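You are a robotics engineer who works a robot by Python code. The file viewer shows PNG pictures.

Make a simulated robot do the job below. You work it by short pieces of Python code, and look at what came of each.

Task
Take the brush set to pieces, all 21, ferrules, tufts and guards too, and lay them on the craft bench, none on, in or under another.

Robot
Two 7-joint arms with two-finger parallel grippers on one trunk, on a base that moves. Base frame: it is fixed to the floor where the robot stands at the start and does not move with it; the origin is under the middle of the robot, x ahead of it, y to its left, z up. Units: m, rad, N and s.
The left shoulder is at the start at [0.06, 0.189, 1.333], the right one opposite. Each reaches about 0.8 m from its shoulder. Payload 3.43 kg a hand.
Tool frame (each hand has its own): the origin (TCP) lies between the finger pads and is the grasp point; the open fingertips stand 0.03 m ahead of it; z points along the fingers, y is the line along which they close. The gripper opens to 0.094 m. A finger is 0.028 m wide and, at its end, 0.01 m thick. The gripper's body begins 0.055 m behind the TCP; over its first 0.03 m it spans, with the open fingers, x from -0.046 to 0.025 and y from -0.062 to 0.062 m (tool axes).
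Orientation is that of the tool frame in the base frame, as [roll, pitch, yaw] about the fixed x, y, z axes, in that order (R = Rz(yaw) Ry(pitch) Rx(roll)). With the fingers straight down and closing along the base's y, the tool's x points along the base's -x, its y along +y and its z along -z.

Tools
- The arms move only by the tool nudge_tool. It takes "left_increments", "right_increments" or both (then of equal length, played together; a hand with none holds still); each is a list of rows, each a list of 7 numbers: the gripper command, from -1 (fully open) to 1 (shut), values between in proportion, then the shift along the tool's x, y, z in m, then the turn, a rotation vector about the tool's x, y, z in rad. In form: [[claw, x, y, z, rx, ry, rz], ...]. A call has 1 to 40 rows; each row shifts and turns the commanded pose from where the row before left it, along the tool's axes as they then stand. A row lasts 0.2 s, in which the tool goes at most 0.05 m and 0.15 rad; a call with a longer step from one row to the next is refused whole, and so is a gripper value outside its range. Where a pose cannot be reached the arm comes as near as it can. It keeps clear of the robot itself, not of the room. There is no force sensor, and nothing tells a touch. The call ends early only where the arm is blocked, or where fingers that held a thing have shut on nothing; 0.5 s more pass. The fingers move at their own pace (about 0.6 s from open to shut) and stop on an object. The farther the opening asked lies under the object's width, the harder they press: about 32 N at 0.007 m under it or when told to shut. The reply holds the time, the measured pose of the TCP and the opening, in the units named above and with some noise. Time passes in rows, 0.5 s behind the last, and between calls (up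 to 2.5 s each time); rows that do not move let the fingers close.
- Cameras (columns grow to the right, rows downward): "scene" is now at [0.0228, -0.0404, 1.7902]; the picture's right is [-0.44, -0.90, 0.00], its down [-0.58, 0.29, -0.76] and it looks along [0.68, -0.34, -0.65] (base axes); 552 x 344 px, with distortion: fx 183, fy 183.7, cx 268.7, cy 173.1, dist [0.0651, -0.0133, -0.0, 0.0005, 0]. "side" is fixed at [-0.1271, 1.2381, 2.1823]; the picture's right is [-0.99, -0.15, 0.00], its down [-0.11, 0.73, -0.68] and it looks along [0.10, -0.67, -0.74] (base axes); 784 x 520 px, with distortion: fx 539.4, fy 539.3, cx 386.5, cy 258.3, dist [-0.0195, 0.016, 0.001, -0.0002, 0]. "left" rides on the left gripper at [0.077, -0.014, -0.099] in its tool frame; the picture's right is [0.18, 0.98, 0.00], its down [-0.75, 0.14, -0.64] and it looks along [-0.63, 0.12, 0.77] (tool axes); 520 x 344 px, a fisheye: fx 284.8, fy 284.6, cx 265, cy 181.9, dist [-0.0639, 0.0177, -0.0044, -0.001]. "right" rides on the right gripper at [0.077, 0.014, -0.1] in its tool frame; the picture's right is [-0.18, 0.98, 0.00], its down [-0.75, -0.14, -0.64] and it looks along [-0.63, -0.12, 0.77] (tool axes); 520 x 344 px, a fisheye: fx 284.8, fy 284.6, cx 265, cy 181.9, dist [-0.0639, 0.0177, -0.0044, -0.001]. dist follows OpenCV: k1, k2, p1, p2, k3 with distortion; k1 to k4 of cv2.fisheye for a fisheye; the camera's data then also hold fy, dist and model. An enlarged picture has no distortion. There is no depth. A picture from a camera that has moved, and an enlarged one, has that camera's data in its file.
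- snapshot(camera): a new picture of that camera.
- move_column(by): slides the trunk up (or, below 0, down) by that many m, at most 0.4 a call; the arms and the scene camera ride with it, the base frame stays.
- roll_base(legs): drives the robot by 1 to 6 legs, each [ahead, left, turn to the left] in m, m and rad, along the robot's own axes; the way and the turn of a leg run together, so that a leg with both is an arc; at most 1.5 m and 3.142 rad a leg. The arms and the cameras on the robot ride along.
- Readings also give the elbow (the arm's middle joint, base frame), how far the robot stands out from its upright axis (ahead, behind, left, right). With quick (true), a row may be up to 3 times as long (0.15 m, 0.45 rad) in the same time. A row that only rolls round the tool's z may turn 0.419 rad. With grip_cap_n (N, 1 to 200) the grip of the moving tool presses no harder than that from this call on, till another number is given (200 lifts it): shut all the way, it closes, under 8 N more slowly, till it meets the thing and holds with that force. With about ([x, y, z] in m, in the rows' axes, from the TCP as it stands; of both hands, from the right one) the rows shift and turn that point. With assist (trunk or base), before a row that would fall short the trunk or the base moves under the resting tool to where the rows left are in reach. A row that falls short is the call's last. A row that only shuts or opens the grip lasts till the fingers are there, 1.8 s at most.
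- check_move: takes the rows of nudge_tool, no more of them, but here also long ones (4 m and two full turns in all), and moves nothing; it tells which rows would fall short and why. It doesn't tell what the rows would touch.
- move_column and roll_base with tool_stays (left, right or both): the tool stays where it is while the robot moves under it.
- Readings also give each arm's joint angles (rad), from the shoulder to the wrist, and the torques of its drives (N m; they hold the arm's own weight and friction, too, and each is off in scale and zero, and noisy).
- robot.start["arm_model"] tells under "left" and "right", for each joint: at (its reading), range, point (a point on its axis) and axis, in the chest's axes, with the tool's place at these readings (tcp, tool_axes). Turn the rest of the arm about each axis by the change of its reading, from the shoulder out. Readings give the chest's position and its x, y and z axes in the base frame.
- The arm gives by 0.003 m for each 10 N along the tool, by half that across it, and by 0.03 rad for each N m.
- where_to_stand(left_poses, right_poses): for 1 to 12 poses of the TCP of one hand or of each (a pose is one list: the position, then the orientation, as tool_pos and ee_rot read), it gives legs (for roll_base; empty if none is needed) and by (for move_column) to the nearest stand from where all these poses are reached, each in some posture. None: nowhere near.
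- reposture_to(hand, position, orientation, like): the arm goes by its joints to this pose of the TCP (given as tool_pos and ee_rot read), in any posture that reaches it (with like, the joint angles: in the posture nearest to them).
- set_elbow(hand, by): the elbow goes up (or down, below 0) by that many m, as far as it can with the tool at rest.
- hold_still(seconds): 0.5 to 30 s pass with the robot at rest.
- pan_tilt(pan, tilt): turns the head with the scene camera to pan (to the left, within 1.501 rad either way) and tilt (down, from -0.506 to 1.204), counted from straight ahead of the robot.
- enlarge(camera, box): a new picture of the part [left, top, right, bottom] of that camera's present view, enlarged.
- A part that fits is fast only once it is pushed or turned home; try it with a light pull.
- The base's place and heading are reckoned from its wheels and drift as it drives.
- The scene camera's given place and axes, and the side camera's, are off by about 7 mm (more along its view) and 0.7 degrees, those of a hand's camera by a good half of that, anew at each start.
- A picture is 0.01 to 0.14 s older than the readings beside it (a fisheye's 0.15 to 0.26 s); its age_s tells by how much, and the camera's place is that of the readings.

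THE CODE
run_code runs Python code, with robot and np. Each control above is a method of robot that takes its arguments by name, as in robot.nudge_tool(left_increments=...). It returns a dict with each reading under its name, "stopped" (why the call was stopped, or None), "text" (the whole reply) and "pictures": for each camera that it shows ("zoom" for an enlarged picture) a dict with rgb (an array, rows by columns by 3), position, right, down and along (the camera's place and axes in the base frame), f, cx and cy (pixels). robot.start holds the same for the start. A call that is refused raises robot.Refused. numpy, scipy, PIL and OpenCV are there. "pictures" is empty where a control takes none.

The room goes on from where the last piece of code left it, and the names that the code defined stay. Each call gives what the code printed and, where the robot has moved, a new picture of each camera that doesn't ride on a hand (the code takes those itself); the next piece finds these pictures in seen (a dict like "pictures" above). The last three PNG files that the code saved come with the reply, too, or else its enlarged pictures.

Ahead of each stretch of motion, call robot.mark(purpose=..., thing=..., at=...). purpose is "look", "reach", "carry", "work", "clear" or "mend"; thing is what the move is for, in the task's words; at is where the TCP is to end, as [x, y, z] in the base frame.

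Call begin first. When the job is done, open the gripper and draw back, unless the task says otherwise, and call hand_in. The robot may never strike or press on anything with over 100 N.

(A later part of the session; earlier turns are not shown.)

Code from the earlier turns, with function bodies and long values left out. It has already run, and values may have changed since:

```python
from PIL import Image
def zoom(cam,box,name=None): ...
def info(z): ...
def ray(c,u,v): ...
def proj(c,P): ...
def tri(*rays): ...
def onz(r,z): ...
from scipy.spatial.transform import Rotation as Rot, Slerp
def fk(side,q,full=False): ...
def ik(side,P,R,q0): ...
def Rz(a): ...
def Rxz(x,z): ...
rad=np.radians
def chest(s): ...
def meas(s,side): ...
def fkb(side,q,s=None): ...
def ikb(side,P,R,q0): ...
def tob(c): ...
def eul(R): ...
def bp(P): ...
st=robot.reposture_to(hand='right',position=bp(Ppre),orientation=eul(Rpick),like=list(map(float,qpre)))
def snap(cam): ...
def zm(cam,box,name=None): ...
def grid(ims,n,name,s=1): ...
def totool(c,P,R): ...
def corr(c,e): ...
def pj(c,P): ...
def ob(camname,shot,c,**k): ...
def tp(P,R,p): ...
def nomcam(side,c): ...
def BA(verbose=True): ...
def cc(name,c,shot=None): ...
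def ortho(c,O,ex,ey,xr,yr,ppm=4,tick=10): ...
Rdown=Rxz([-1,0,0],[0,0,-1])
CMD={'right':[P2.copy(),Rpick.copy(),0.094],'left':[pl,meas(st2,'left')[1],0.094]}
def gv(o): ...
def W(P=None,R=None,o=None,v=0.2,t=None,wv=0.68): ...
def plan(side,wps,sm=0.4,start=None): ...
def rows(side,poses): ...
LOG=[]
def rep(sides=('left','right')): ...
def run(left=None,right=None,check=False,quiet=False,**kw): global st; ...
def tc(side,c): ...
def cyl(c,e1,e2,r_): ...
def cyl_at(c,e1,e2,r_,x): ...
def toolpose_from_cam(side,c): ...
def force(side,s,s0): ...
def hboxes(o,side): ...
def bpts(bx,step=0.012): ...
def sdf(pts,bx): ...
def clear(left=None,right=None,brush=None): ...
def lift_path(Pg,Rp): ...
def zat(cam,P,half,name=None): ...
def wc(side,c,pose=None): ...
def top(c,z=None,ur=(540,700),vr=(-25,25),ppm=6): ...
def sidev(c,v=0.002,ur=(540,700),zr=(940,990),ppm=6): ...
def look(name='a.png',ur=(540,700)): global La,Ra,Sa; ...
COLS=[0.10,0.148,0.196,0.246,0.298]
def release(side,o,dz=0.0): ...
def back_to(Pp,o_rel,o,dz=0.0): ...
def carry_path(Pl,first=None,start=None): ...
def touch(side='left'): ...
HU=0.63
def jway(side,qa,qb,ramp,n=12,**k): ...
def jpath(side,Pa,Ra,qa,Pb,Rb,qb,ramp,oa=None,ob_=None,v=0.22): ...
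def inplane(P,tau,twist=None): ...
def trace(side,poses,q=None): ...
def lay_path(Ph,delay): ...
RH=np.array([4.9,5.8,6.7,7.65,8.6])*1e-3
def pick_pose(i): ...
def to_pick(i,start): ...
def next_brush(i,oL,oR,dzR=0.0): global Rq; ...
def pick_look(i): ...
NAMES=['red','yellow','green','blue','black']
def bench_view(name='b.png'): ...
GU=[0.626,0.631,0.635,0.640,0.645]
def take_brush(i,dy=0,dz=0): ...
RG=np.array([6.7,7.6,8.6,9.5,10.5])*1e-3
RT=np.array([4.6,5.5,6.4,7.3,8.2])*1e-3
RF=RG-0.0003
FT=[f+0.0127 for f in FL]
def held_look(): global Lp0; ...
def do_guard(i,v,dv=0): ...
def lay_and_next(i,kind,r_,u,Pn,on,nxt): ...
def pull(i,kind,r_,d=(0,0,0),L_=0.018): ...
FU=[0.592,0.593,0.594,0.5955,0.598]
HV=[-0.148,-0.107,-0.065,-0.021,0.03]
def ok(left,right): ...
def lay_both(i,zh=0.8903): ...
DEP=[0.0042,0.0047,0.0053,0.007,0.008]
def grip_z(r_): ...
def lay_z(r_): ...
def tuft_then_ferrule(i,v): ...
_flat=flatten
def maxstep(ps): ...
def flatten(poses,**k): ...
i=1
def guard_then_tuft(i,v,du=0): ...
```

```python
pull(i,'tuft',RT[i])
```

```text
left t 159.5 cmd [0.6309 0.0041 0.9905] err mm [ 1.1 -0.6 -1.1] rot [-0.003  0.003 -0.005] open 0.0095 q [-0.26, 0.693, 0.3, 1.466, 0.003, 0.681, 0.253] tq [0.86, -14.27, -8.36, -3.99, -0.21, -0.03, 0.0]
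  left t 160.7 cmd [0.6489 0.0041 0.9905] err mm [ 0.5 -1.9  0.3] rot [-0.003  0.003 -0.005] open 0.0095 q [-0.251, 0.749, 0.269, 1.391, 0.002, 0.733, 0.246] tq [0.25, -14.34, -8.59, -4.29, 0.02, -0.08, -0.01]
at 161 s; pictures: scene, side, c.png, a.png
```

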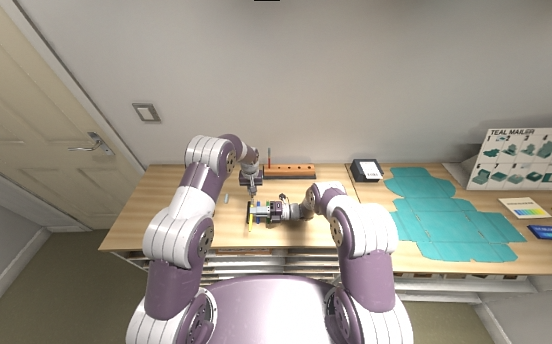

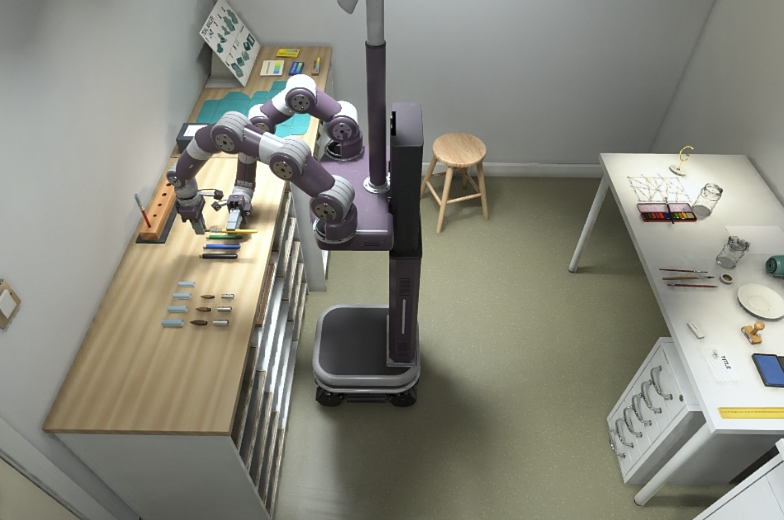

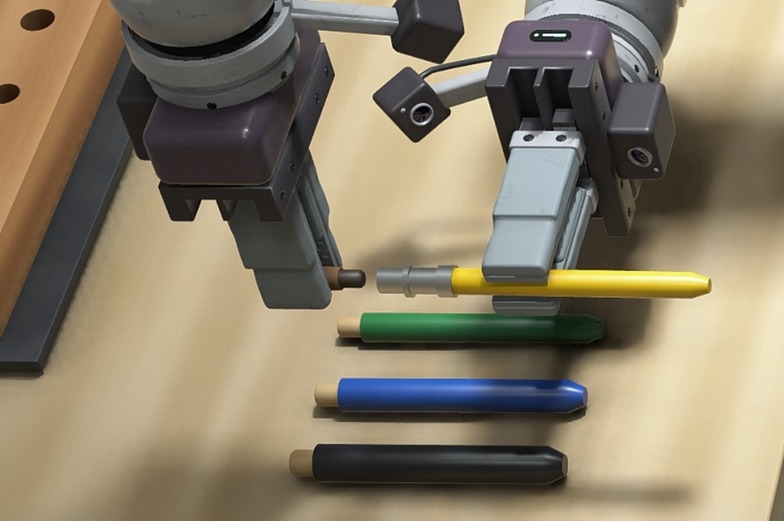

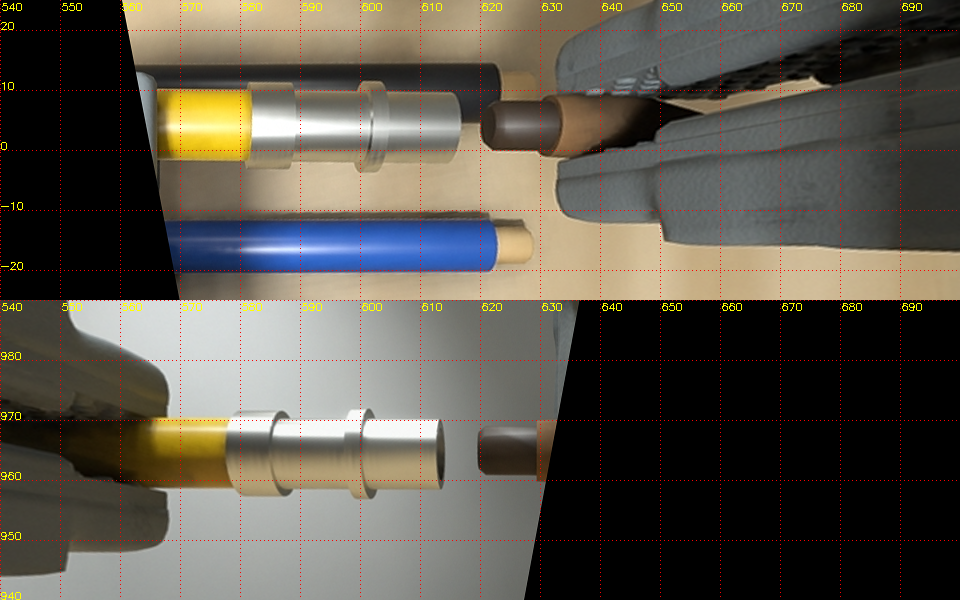

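```python
FU[1]=0.5945;FU[0]=0.5945
tuft_then_ferrule(i,0.0044)
```

```text
left t 163.0 cmd [0.615  0.148  0.8912] err mm [0.3 1.2 0.1] rot [-0.003  0.003 -0.007] open 0.0095 q [0.066, 0.826, 0.428, 1.468, 0.003, 0.422, -0.073] tq [-0.29, -14.13, -7.63, -3.04, -0.02, -0.08, 0.01]
  left t 163.8 cmd [0.615  0.148  0.8912] err mm [0.4 1.4 0.2] rot [-0.003  0.004 -0.007] open 0.0232 q [0.066, 0.826, 0.428, 1.468, 0.005, 0.422, -0.075] tq [0.02, -14.0, -7.75, -2.96, 0.02, -0.01, -0.01]
  left t 166.4 cmd [0.5945 0.0044 0.9887] err mm [ 0.5 -1.3  0.1] rot [-0.003  0.001 -0.005] open 0.0324 q [-0.284, 0.578, 0.38, 1.595, 0.002, 0.585, 0.281] tq [0.52, -12.65, -7.91, -3.91, 0.05, -0.1, -0.04]
  left t 167.6 cmd [0.5945 0.0044 0.9887] err mm [ 0.6 -0.9  0.3] rot [-0.001 -0.004 -0.005] open 0.0145 q [-0.284, 0.576, 0.382, 1.599, -0.002, 0.579, 0.281] tq [-0.56, -12.85, -7.68, -3.64, 0.02, -0.1, 0.03]
  left t 169.1 cmd [0.6125 0.0044 0.9887] err mm [-3.4 -1.  -1.7] rot [-0.006  0.01   0.005] open 0.0137 q [-0.272, 0.627, 0.358, 1.532, 0.01, 0.632, 0.267] tq [1.94, -14.89, -11.1, -7.99, -0.59, -2.21, 0.02]
at 169 s; pictures: scene, side, c.png, a.png, b.png
```

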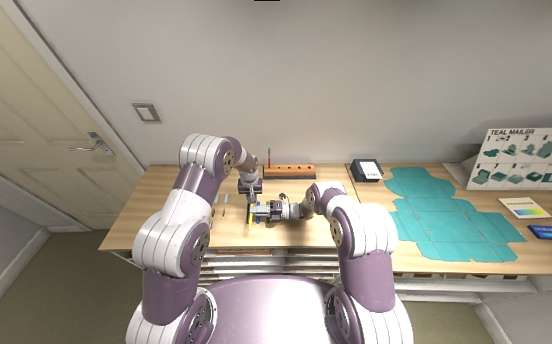

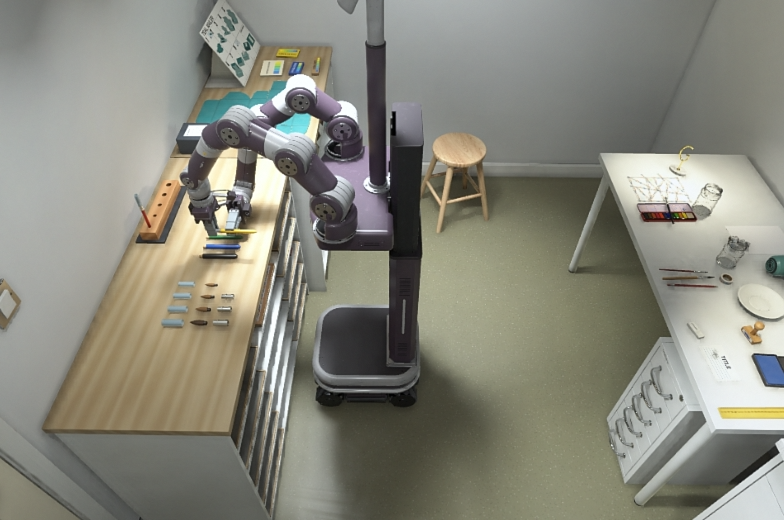

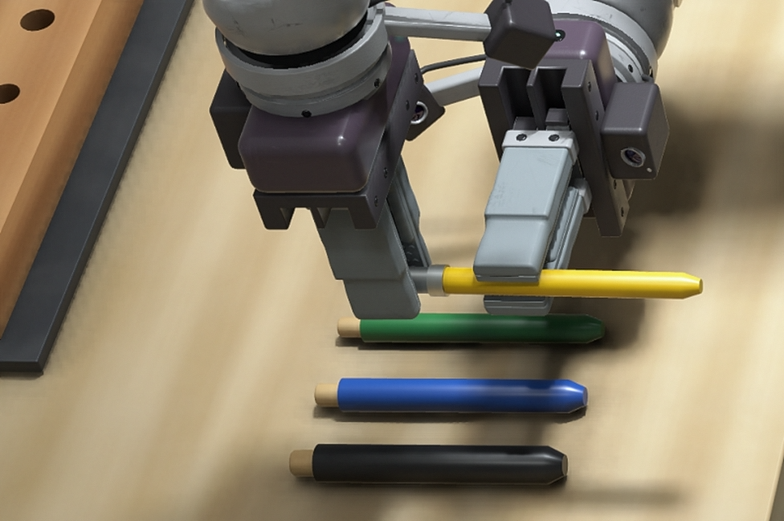

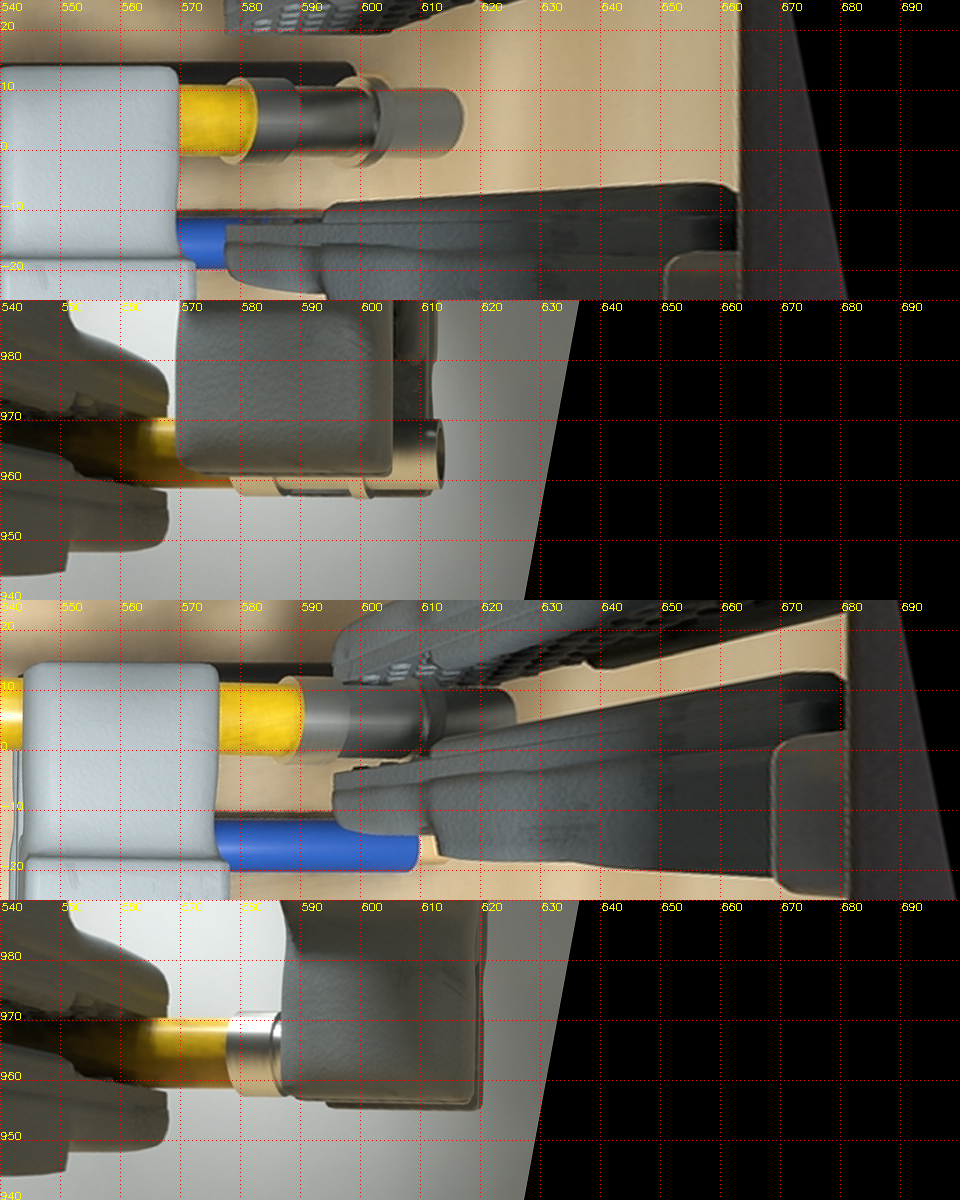

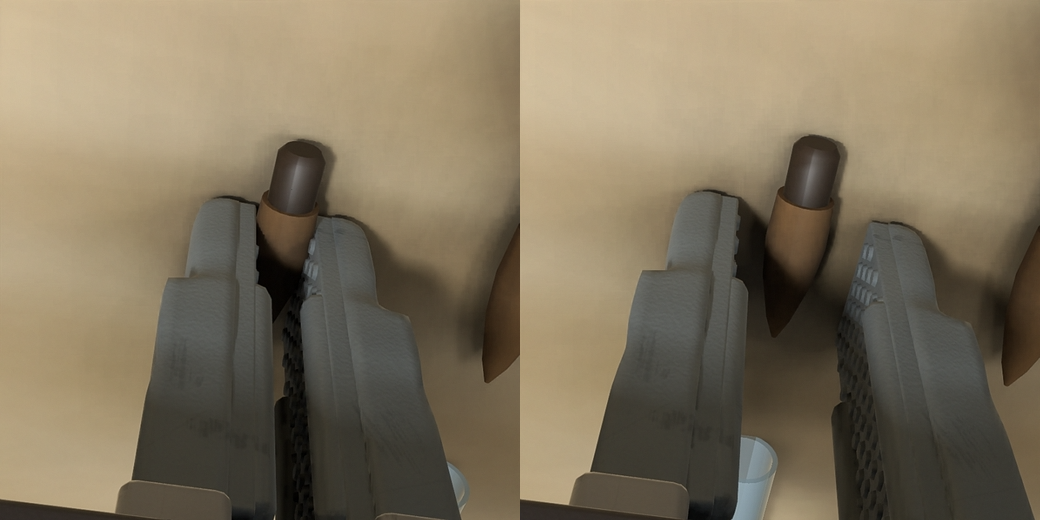

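```python
s0=LOG[-2][0];print(force('left',st,s0),force('right',st,s0))
Pp=CMD['left'][0].copy()
robot.mark(purpose='work',thing='ferrule of the yellow brush',at=bp(Pp+[0.008,0,0]))
run(left=[[Pp,Rdown,0.0],[Pp,Rdown,0.0]]+plan('left',[W(Pp+[0.008,0,0],v=0.015)],sm=0.2),grip_cap_n=200)
print(force('left',st,s0),force('right',st,s0));look()
```

```text
[10.7  2.7 -0.2] [-9.8 -1.6  0.3]
  left t 170.7 cmd [0.6205 0.0044 0.9887] err mm [ 0.4 -0.1 -0.2] rot [-0.004 -0.001 -0.002] open 0.0136 q [-0.265, 0.653, 0.344, 1.496, 0.005, 0.646, 0.262] tq [0.17, -13.24, -8.5, -4.07, 0.03, -0.06, -0.02]
[0.4 1.1 1.7] [ 0.3  0.5 -0.5]
at 171 s; pictures: scene, side, c.png, a.png
```

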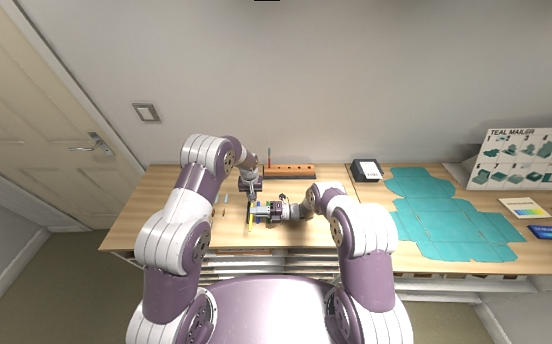

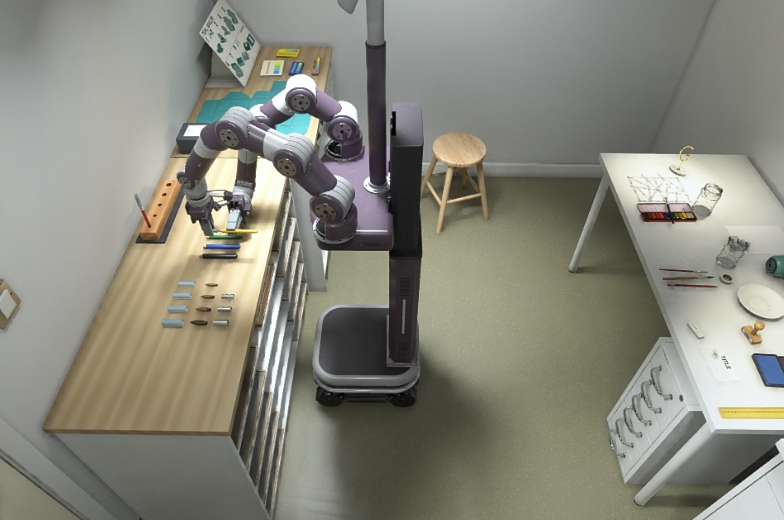

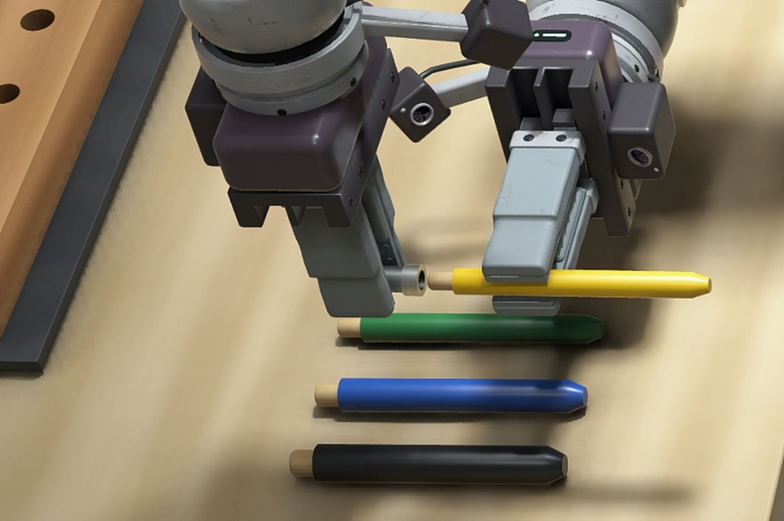

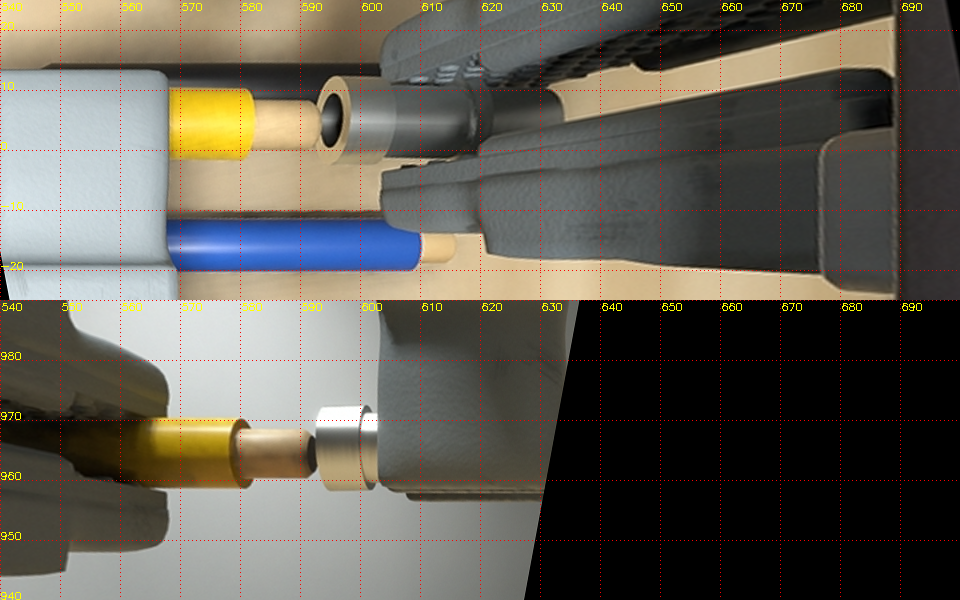

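```python
def lay_both(i,zh=0.8905,u=0.538,go=True):
    Ph=np.array([HU,HV[i],zh]);Pl=np.array([u,COLS[i],lay_z(RF[i])-0.0001])
    pr=flatten(lay_path(Ph,0.5),hi=rad(34));pl_=carry_path(Pl,[W(CMD['left'][0]+[0.009,0.025,0],v=0.11)])
    clear(pl_,pr,0.042);ok(pl_,pr)
    if not go: return pl_,pr
    robot.mark(purpose='carry',thing='ferrule and handle of the %s brush'%NAMES[i],at=bp(Ph))
    run(left=pl_,right=pr)
    assert abs(st['right_opening']-2*RH[i])<0.002 and abs(st['left_opening']-2*RF[i])<0.002
HV[1]=-0.108
lay_both(1,0.8905,0.549)
DEP[0]=0.0048;INRACK=[]
Rq,Rq2=next_brush(0,0.027,0.024)
```

```text
max turn 0.16376645547795246 0.13230488299418694
H-env [162 162 162 164 169 178 188 198 203 206 209 208 205 201 196 189 174 152 134 120 113 112 112 112 112]
H-bench [41 41 41 45 50 56 62 69 75 74 74 75 76 77 75 70 63 55 45 34 25 17  9  2  0]
H-P [ 35  45  38  44  51  67  82  90  94  99 105 112 112 108 110 114 119 124 126 127 128 128 128 128 128]
brush-env [234 234 234 232 227 221 215 209 204 200 196 193 190 188 182 173 161 152 144 140 138 137 137 137 137]
brush-bench [95 95 94 92 86 80 73 67 61 55 50 46 42 39 37 36 35 34 32 28 23 15  7  0 -2]
brush-P [ 16  18  12  42  56  69  80  87  91  96 103 112 121 131 141 151 162 171 178 184 189 191 193 195 196]
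  left t 176.4 cmd [0.549  0.148  0.8911] err mm [-0.7 -1.8 -0.4] rot [-0.004 -0.002 -0.002] open 0.0136 q [0.08, 0.667, 0.548, 1.702, 0.017, 0.222, -0.098] tq [0.18, -12.1, -6.96, -1.99, 0.05, 0.0, -0.04]
  right t 176.4 cmd [ 0.63   -0.108   0.8905] err mm [-1.  -0.1  0.7] rot [0.004 0.002 0.004] open 0.0104 q [-0.332, 1.148, -0.098, 1.599, 0.007, 0.49, -2.82] tq [-0.09, -16.45, -9.12, -2.49, 0.07, -0.07, -0.02]
H-env [120 130 145 149 139 130 120 111 100  89  78  64  51  41  36  35  34  19   8   5]
H-bench [ 5 18 32 42 52 59 64 68 73 76 77 74 66 56 48 44 42 41 40 40]
H-P [128 128 129 131 132 133 133 135 137 140 146 152 161 171 182 189 189 187 185 185]
  left t 177.1 cmd [0.549  0.148  0.8911] err mm [-0.6 -1.3 -0.4] rot [-0.006 -0.001 -0.002] open 0.0274 q [0.08, 0.668, 0.546, 1.702, 0.019, 0.223, -0.101] tq [0.15, -12.15, -6.8, -2.08, 0.0, 0.0, -0.01]
  right t 177.1 cmd [ 0.63   -0.108   0.8905] err mm [-1.4  1.7  0.9] rot [0.004 0.002 0.004] open 0.0247 q [-0.332, 1.148, -0.098, 1.597, 0.007, 0.492, -2.819] tq [-0.33, -16.4, -9.26, -2.72, 0.02, 0.01, -0.01]
  left t 181.5 cmd [0.62 0.12 1.03] err mm [ 1.3 -0.9 -0.3] rot [-0.004 -0.001 -0.002] open 0.0422 q [0.0, 0.531, 0.321, 1.592, 0.005, 0.696, -0.007] tq [0.2, -12.37, -8.11, -4.37, 0.03, 0.04, -0.05]
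  right t 181.5 cmd [ 0.8397 -0.0897  0.955 ] err mm [0.3 0.5 0.5] rot [ 0.005  0.005 -0.002] open 0.0366 q [-0.119, 1.543, -0.003, 1.121, -0.506, -1.141, -2.911] tq [-0.66, -18.86, -10.44, -3.46, 0.35, -1.11, -0.04]
at 182 s; pictures: scene, side, b.png, a.png, c.png
```

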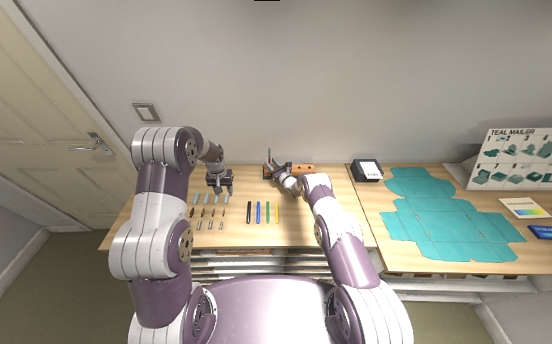

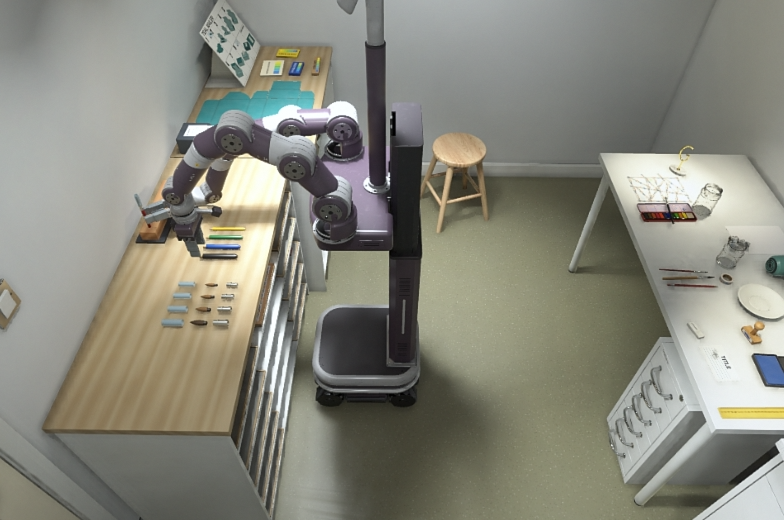

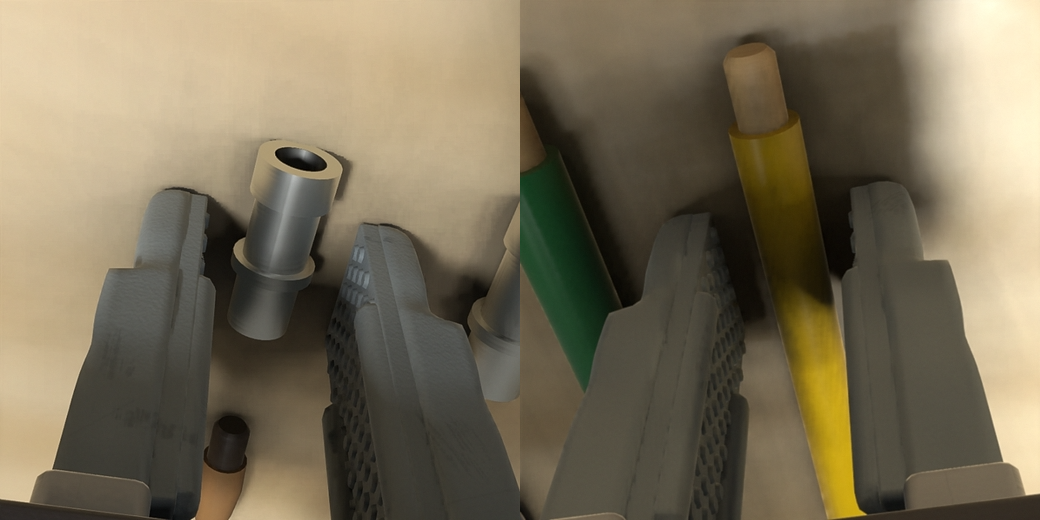

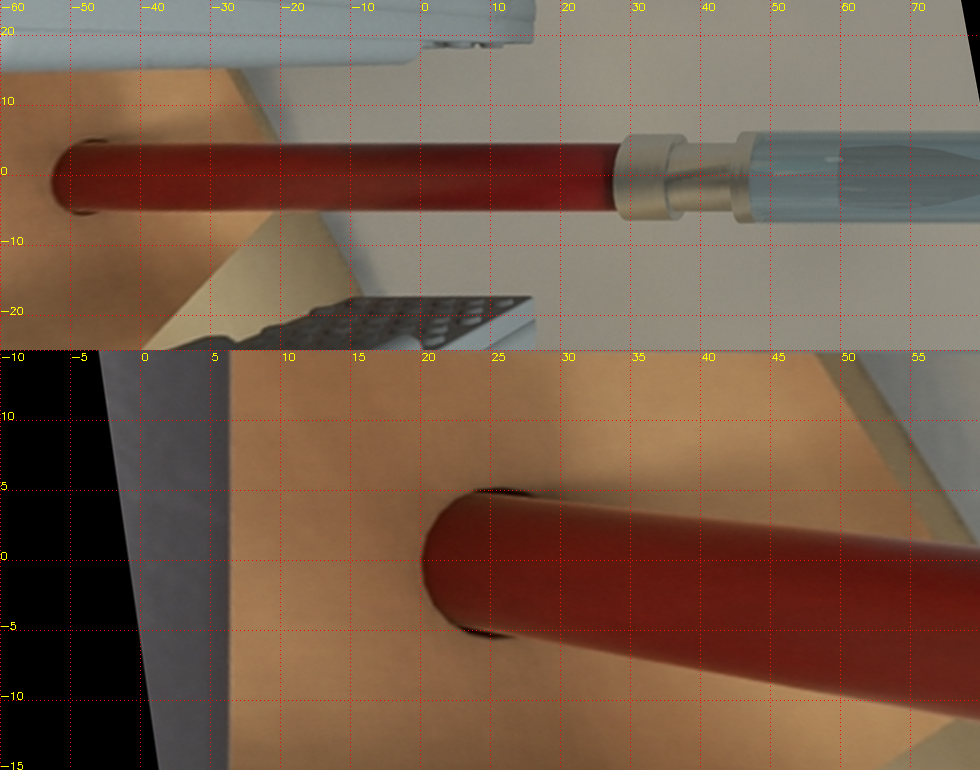

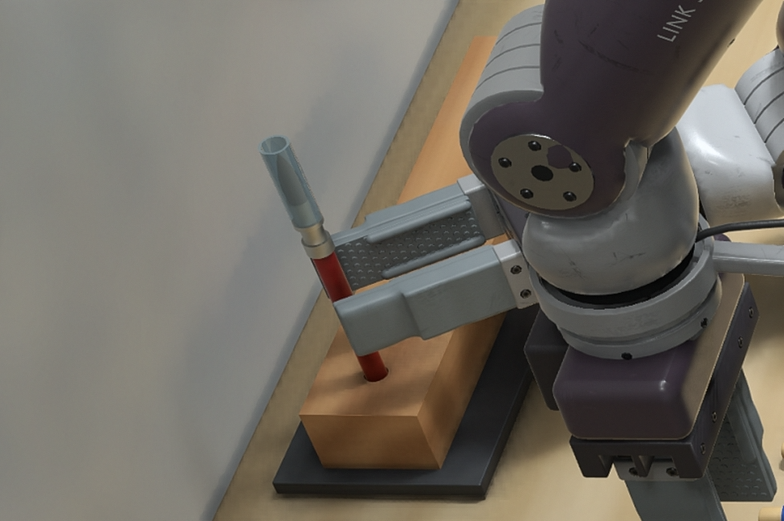

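```python
i=0;DEP[0]=0.0052
take_brush(0,-0.0003,0.0002)
```

```text
right t 182.5 cmd [ 0.8397 -0.0894  0.955 ] err mm [-0.6 -0.1 -0.6] rot [ 0.003 -0.001 -0.002] open 0.0088 q [-0.12, 1.541, -0.003, 1.121, -0.503, -1.145, -2.915] tq [-0.61, -18.19, -10.04, -3.2, 0.12, -0.92, 0.05]
H-env [  5   8  16  31  46  58  74  90  97 108 124 136 151 158 160 156 157 156 160 162 162 162]
H-bench [41 45 55 69 84 93 95 94 89 83 77 72 67 62 57 53 48 44 42 41 41 41]
H-P [184 182 177 171 164 156 143 137 135 134 126 117 106  98  86  67  47  36  43  47  47  47]
brush-env [-22 -23 -23  -9   7  15  25  59  83 108 129 142 147 147 149 155 166 174 182 186 186 186]
brush-bench [11 15 25 39 54 63 65 65 63 61 61 62 64 67 71 76 82 88 93 95 95 95]
brush-P [223 222 220 217 214 206 190 174 159 145 129 115 107 100  87  68  48  28  19  22  21  22]
  left t 187.5 cmd [0.626  0.0048 1.026 ] err mm [ 2.2 -1.1 -0.2] rot [ 0.001  0.001 -0.001] open 0.0392 q [-0.264, 0.606, 0.295, 1.492, 0.0, 0.749, 0.264] tq [0.62, -13.56, -8.28, -4.01, 0.09, -0.05, -0.07]
  right t 187.5 cmd [ 0.55  -0.02   0.965] err mm [-0.4  1.3  1.9] rot [-0.     0.004 -0.001] open 0.0087 q [-0.096, 1.262, 0.192, 1.662, -1.475, -1.567, -1.545] tq [-0.25, -14.88, -7.34, -0.63, 0.07, -1.26, -0.01]
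at 187 s; pictures: scene, side, c.png, a.png
```

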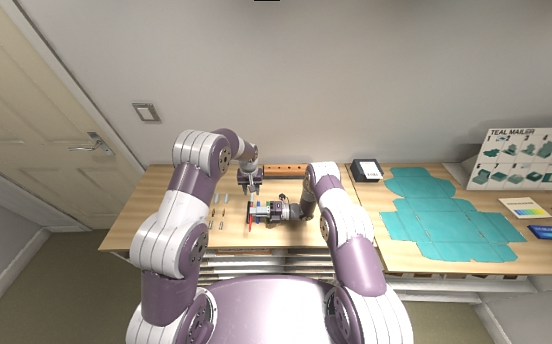

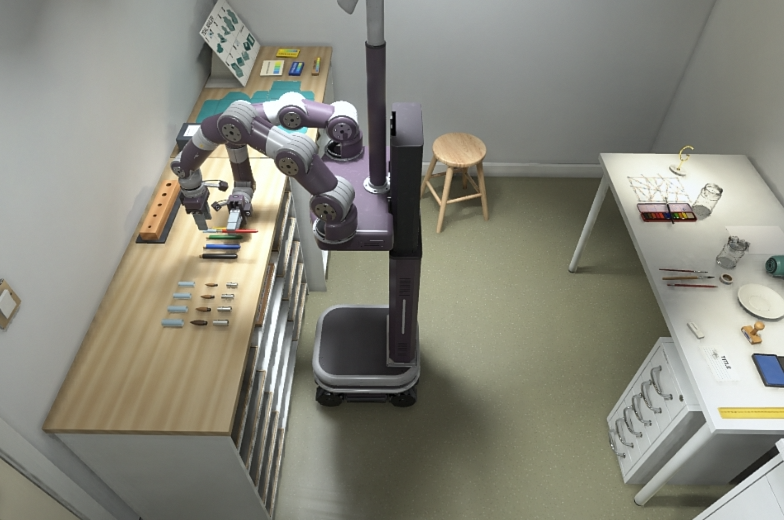

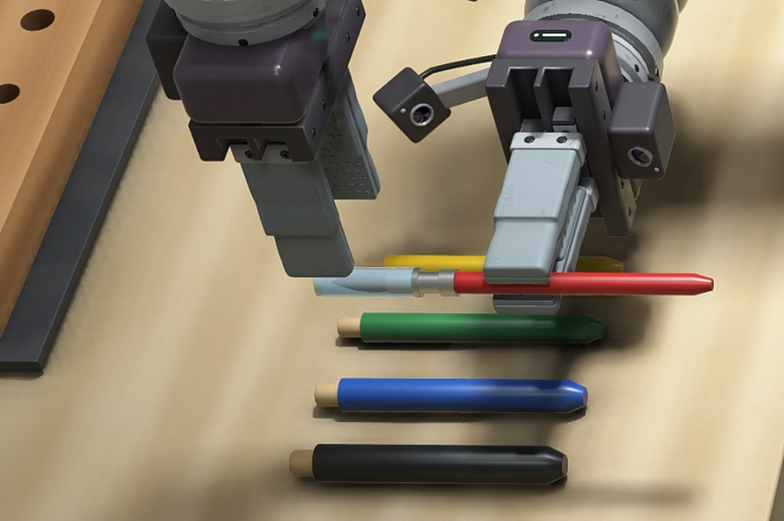

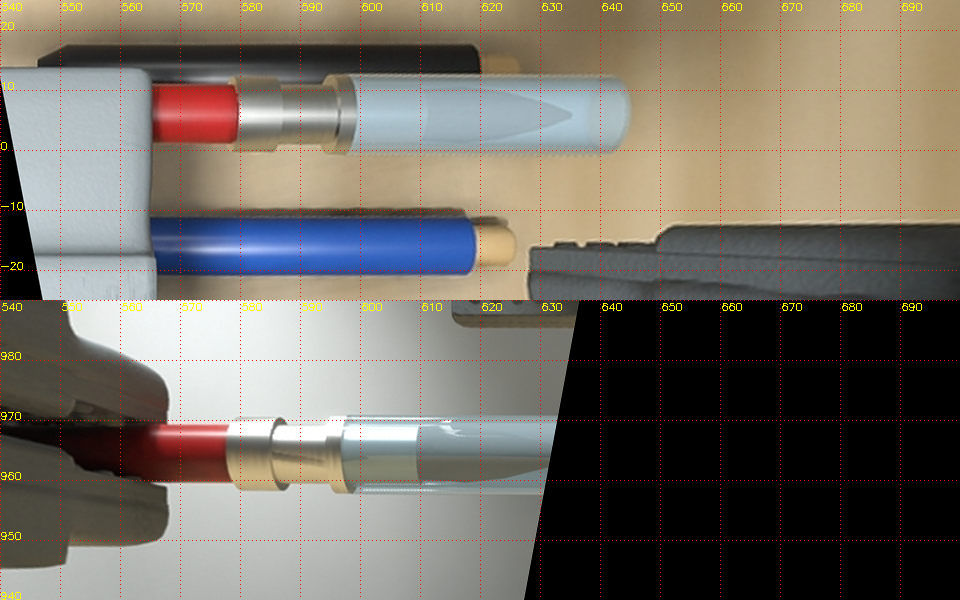

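```python
_run=run;PEND={}
def run(**k):
    if k.get('left') and not k.get('right') and not k.get('check'): k.update(PEND);PEND.clear()
    return _run(**k)
s_=[np.array([0.67,0.006,0.989]),Rdown,0]
for u in (0.69,0.615):
    clear(carry_path(np.array([u,0.10,0.891]),[W(s_[0]+[0.004,0.025,0],v=0.12)],start=s_),None,0.09)
PEND['grip_cap_n']=20;GU[0]=0.624
guard_then_tuft(0,0.0062,-0.0015)
```

```text
H-env [162 162 162 162 162 162 162 162 162]
H-bench [41 41 41 41 41 41 41 41 41]
H-P [73 83 79 69 62 60 59 59 59]
brush-env [191 191 191 191 191 191 191 191 191]
brush-bench [95 95 95 95 95 95 95 95 95]
brush-P [17 20 33 37 33 35 32 31 31]
H-env [162 162 162 162 162 162 162 162 162 162]
H-bench [41 41 41 41 41 41 41 41 41 41]
H-P [72 81 80 60 42 38 34 33 33 33]
brush-env [191 191 191 191 191 191 191 191 191 191]
brush-bench [95 95 95 95 95 95 95 95 95 95]
brush-P [17 15 13 37 25 25 26 25 24 24]
  left t 190.1 cmd [0.624  0.0062 0.9893] err mm [ 1.7 -1.4 -0.9] rot [ 0.003  0.001 -0.003] open 0.0126 q [-0.264, 0.665, 0.333, 1.482, -0.002, 0.661, 0.264] tq [-0.6, -13.46, -8.87, -4.67, 0.03, 0.02, -0.04]
  left t 191.6 cmd [0.6697 0.0062 0.9893] err mm [ 2.  -2.1 -0.8] rot [ 0.003  0.003 -0.001] open 0.0126 q [-0.239, 0.812, 0.253, 1.286, -0.002, 0.791, 0.239] tq [0.05, -15.55, -8.56, -4.37, -0.04, -0.09, 0.0]
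  left t 193.6 cmd [0.69   0.1    0.8912] err mm [ 0.3 -0.9 -0.6] rot [ 0.001  0.001 -0.001] open 0.0126 q [-0.044, 1.045, 0.286, 1.143, -0.002, 0.667, 0.044] tq [0.15, -16.19, -8.62, -3.97, 0.01, -0.05, -0.06]
  left t 194.4 cmd [0.69   0.1    0.8912] err mm [ 0.3 -1.4 -1. ] rot [ 0.001  0.001 -0.001] open 0.0257 q [-0.044, 1.049, 0.284, 1.14, -0.002, 0.668, 0.044] tq [0.01, -15.65, -8.71, -4.24, 0.0, -0.01, -0.01]
  left t 196.9 cmd [0.6277 0.0065 0.9905] err mm [ 1.7 -0.4  0.4] rot [-0.002 -0.001 -0.001] open 0.0305 q [-0.26, 0.658, 0.349, 1.457, -0.003, 0.672, 0.26] tq [0.02, -14.18, -8.23, -3.93, 0.08, -0.06, -0.05]
at 197 s; pictures: scene, side, c.png, a.png, b.png
```

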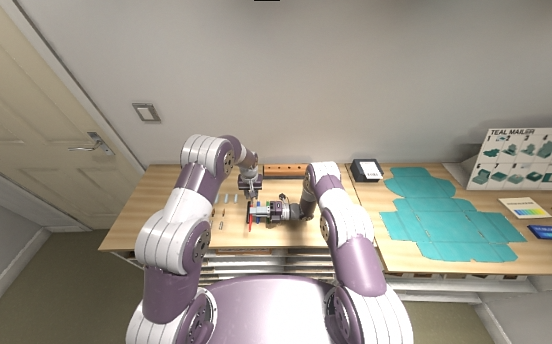

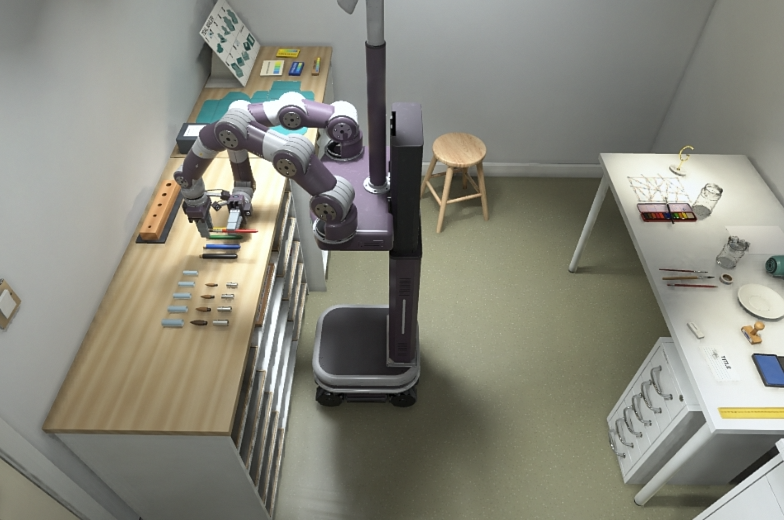

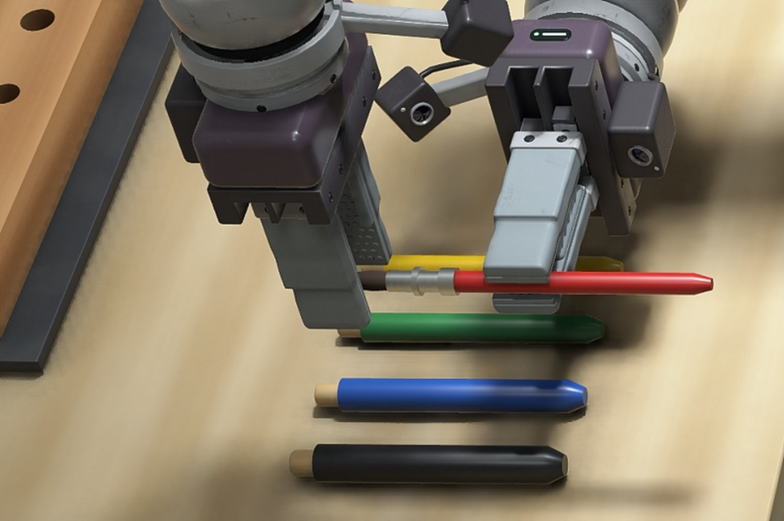

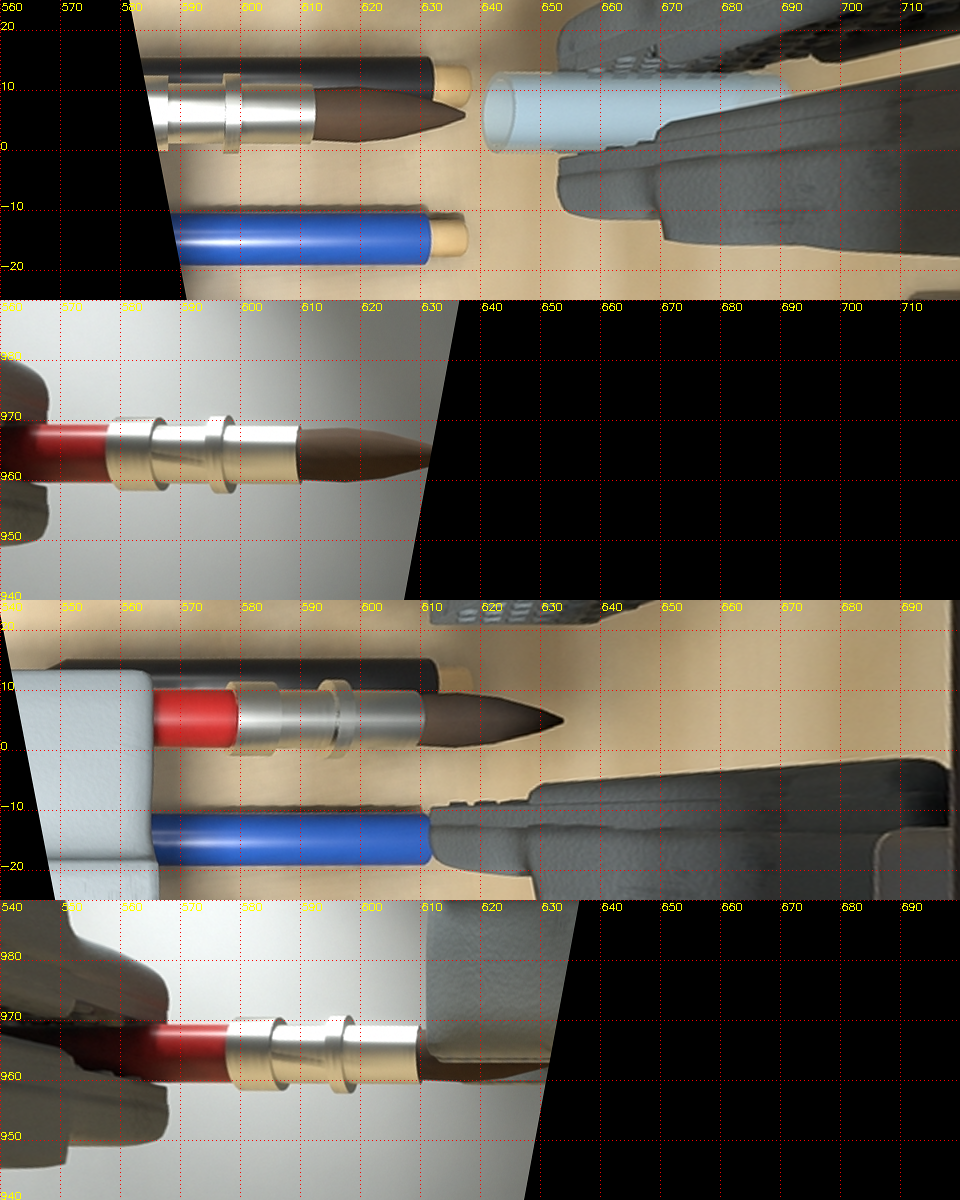

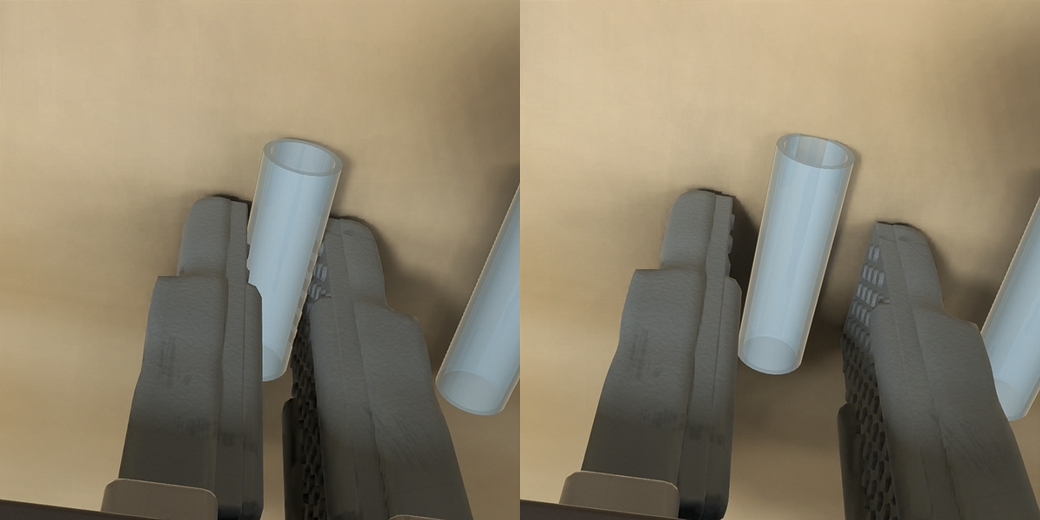

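```python
pull(i,'tuft',RT[i],(-0.0014,-0.0011,-0.0004))
```

```text
left t 198.2 cmd [0.6263 0.0054 0.9901] err mm [ 1.8 -2.4 -0.9] rot [ 0.001  0.002 -0.003] open 0.0075 q [-0.264, 0.66, 0.351, 1.457, -0.002, 0.674, 0.264] tq [0.19, -13.78, -8.43, -4.15, 0.06, -0.03, -0.03]
  left t 199.6 cmd [0.6443 0.0054 0.9901] err mm [ 1.3 -1.  -0.8] rot [ 0.001  0.002 -0.003] open 0.0075 q [-0.253, 0.716, 0.321, 1.384, -0.002, 0.721, 0.253] tq [0.3, -13.9, -8.8, -4.4, 0.0, 0.06, -0.02]
at 200 s; pictures: scene, side, c.png, a.png
```

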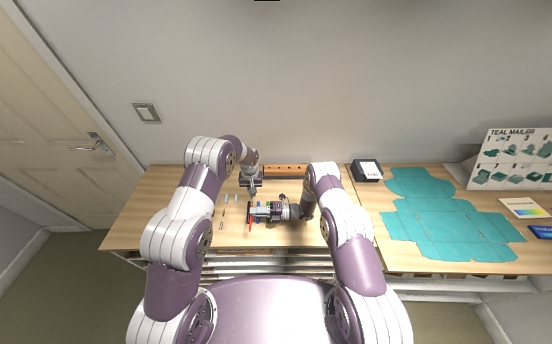

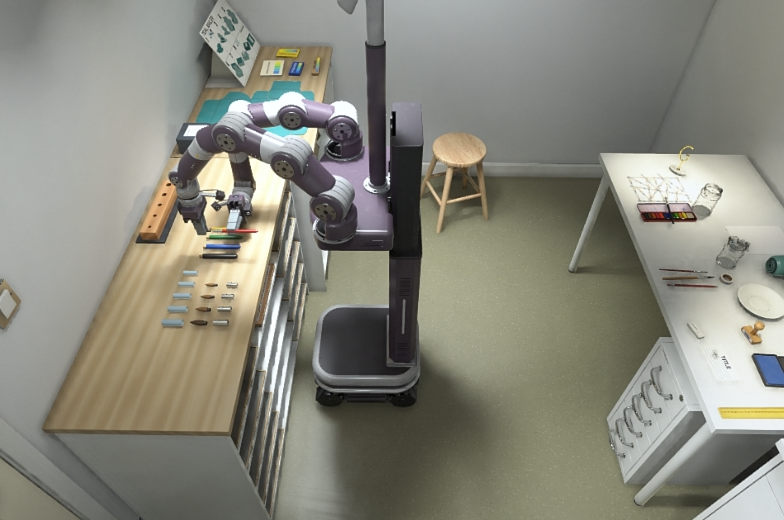

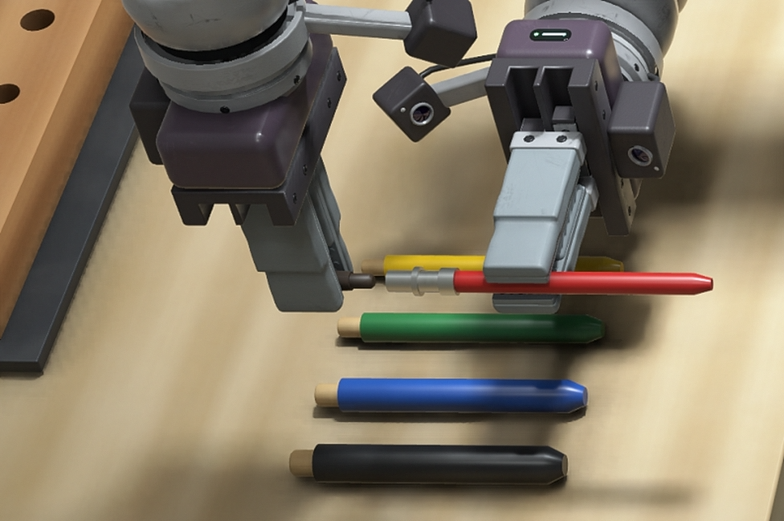

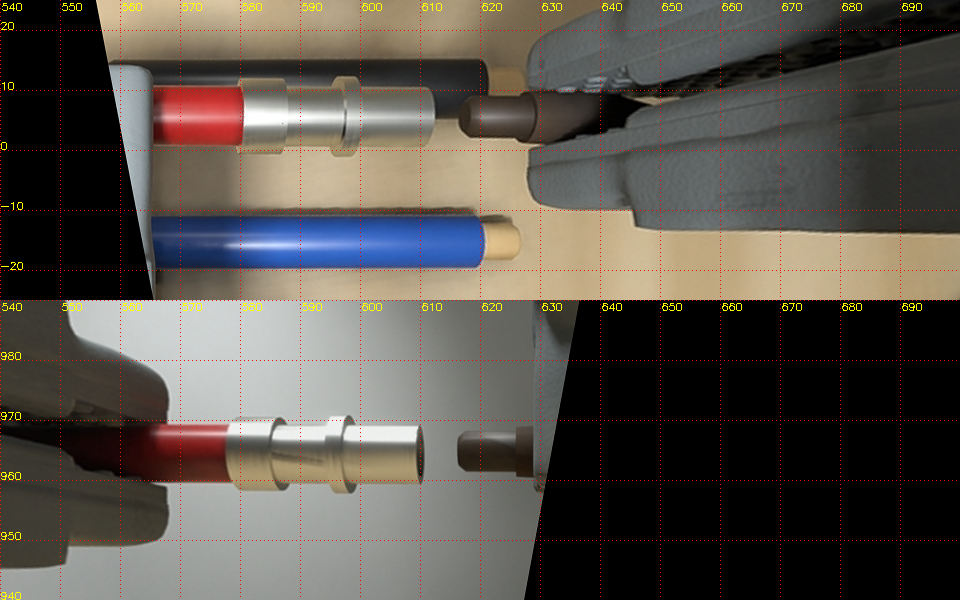

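```python
FU[0]=0.5925
lay_and_next(i,'tuft',RT[i],0.617,np.array([FU[i],0.0057,grip_z(RF[i])]),0.031,'ferrule')
Image.open('a.png').save('d.png')
PEND['grip_cap_n']=200
pull(i,'ferrule',RF[i],L_=0.02)
grid([np.array(Image.open('d.png')),np.array(Image.open('a.png'))],1,'a.png');Image.open('b.png').save('b.png')
```

```text
left t 201.6 cmd [0.617  0.1    0.8907] err mm [ 0.4 -0.9  0.4] rot [ 0.001  0.002 -0.003] open 0.0075 q [-0.051, 0.81, 0.464, 1.438, -0.003, 0.431, 0.052] tq [0.32, -13.85, -7.47, -2.72, -0.01, -0.08, -0.05]
  left t 202.4 cmd [0.617  0.1    0.8907] err mm [ 0.3 -0.7  0.3] rot [-0.001  0.004 -0.003] open 0.0215 q [-0.051, 0.81, 0.464, 1.438, -0.002, 0.431, 0.051] tq [0.15, -13.88, -7.78, -3.02, 0.0, 0.04, 0.01]
  left t 204.9 cmd [0.5925 0.0057 0.9896] err mm [-0.  -1.6 -2. ] rot [ 0.001  0.001 -0.005] open 0.0296 q [-0.286, 0.55, 0.422, 1.581, -0.003, 0.586, 0.286] tq [0.24, -13.2, -7.81, -3.45, 0.06, -0.09, -0.07]
  left t 205.5 cmd [0.5925 0.0057 0.9896] err mm [ 0.1 -1.7 -1.8] rot [-0.001  0.001 -0.003] open 0.0122 q [-0.284, 0.552, 0.421, 1.581, -0.002, 0.586, 0.284] tq [-0.07, -12.87, -8.07, -3.7, 0.09, -0.04, -0.03]
  left t 206.8 cmd [0.6125 0.0057 0.9896] err mm [-0.3 -0.3 -1.1] rot [ 0.001  0.002 -0.003] open 0.0122 q [-0.271, 0.609, 0.391, 1.506, -0.002, 0.635, 0.271] tq [0.2, -13.53, -7.89, -3.76, -0.03, -0.08, -0.03]
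at 207 s; pictures: scene, side, c.png, a.png, b.png
```

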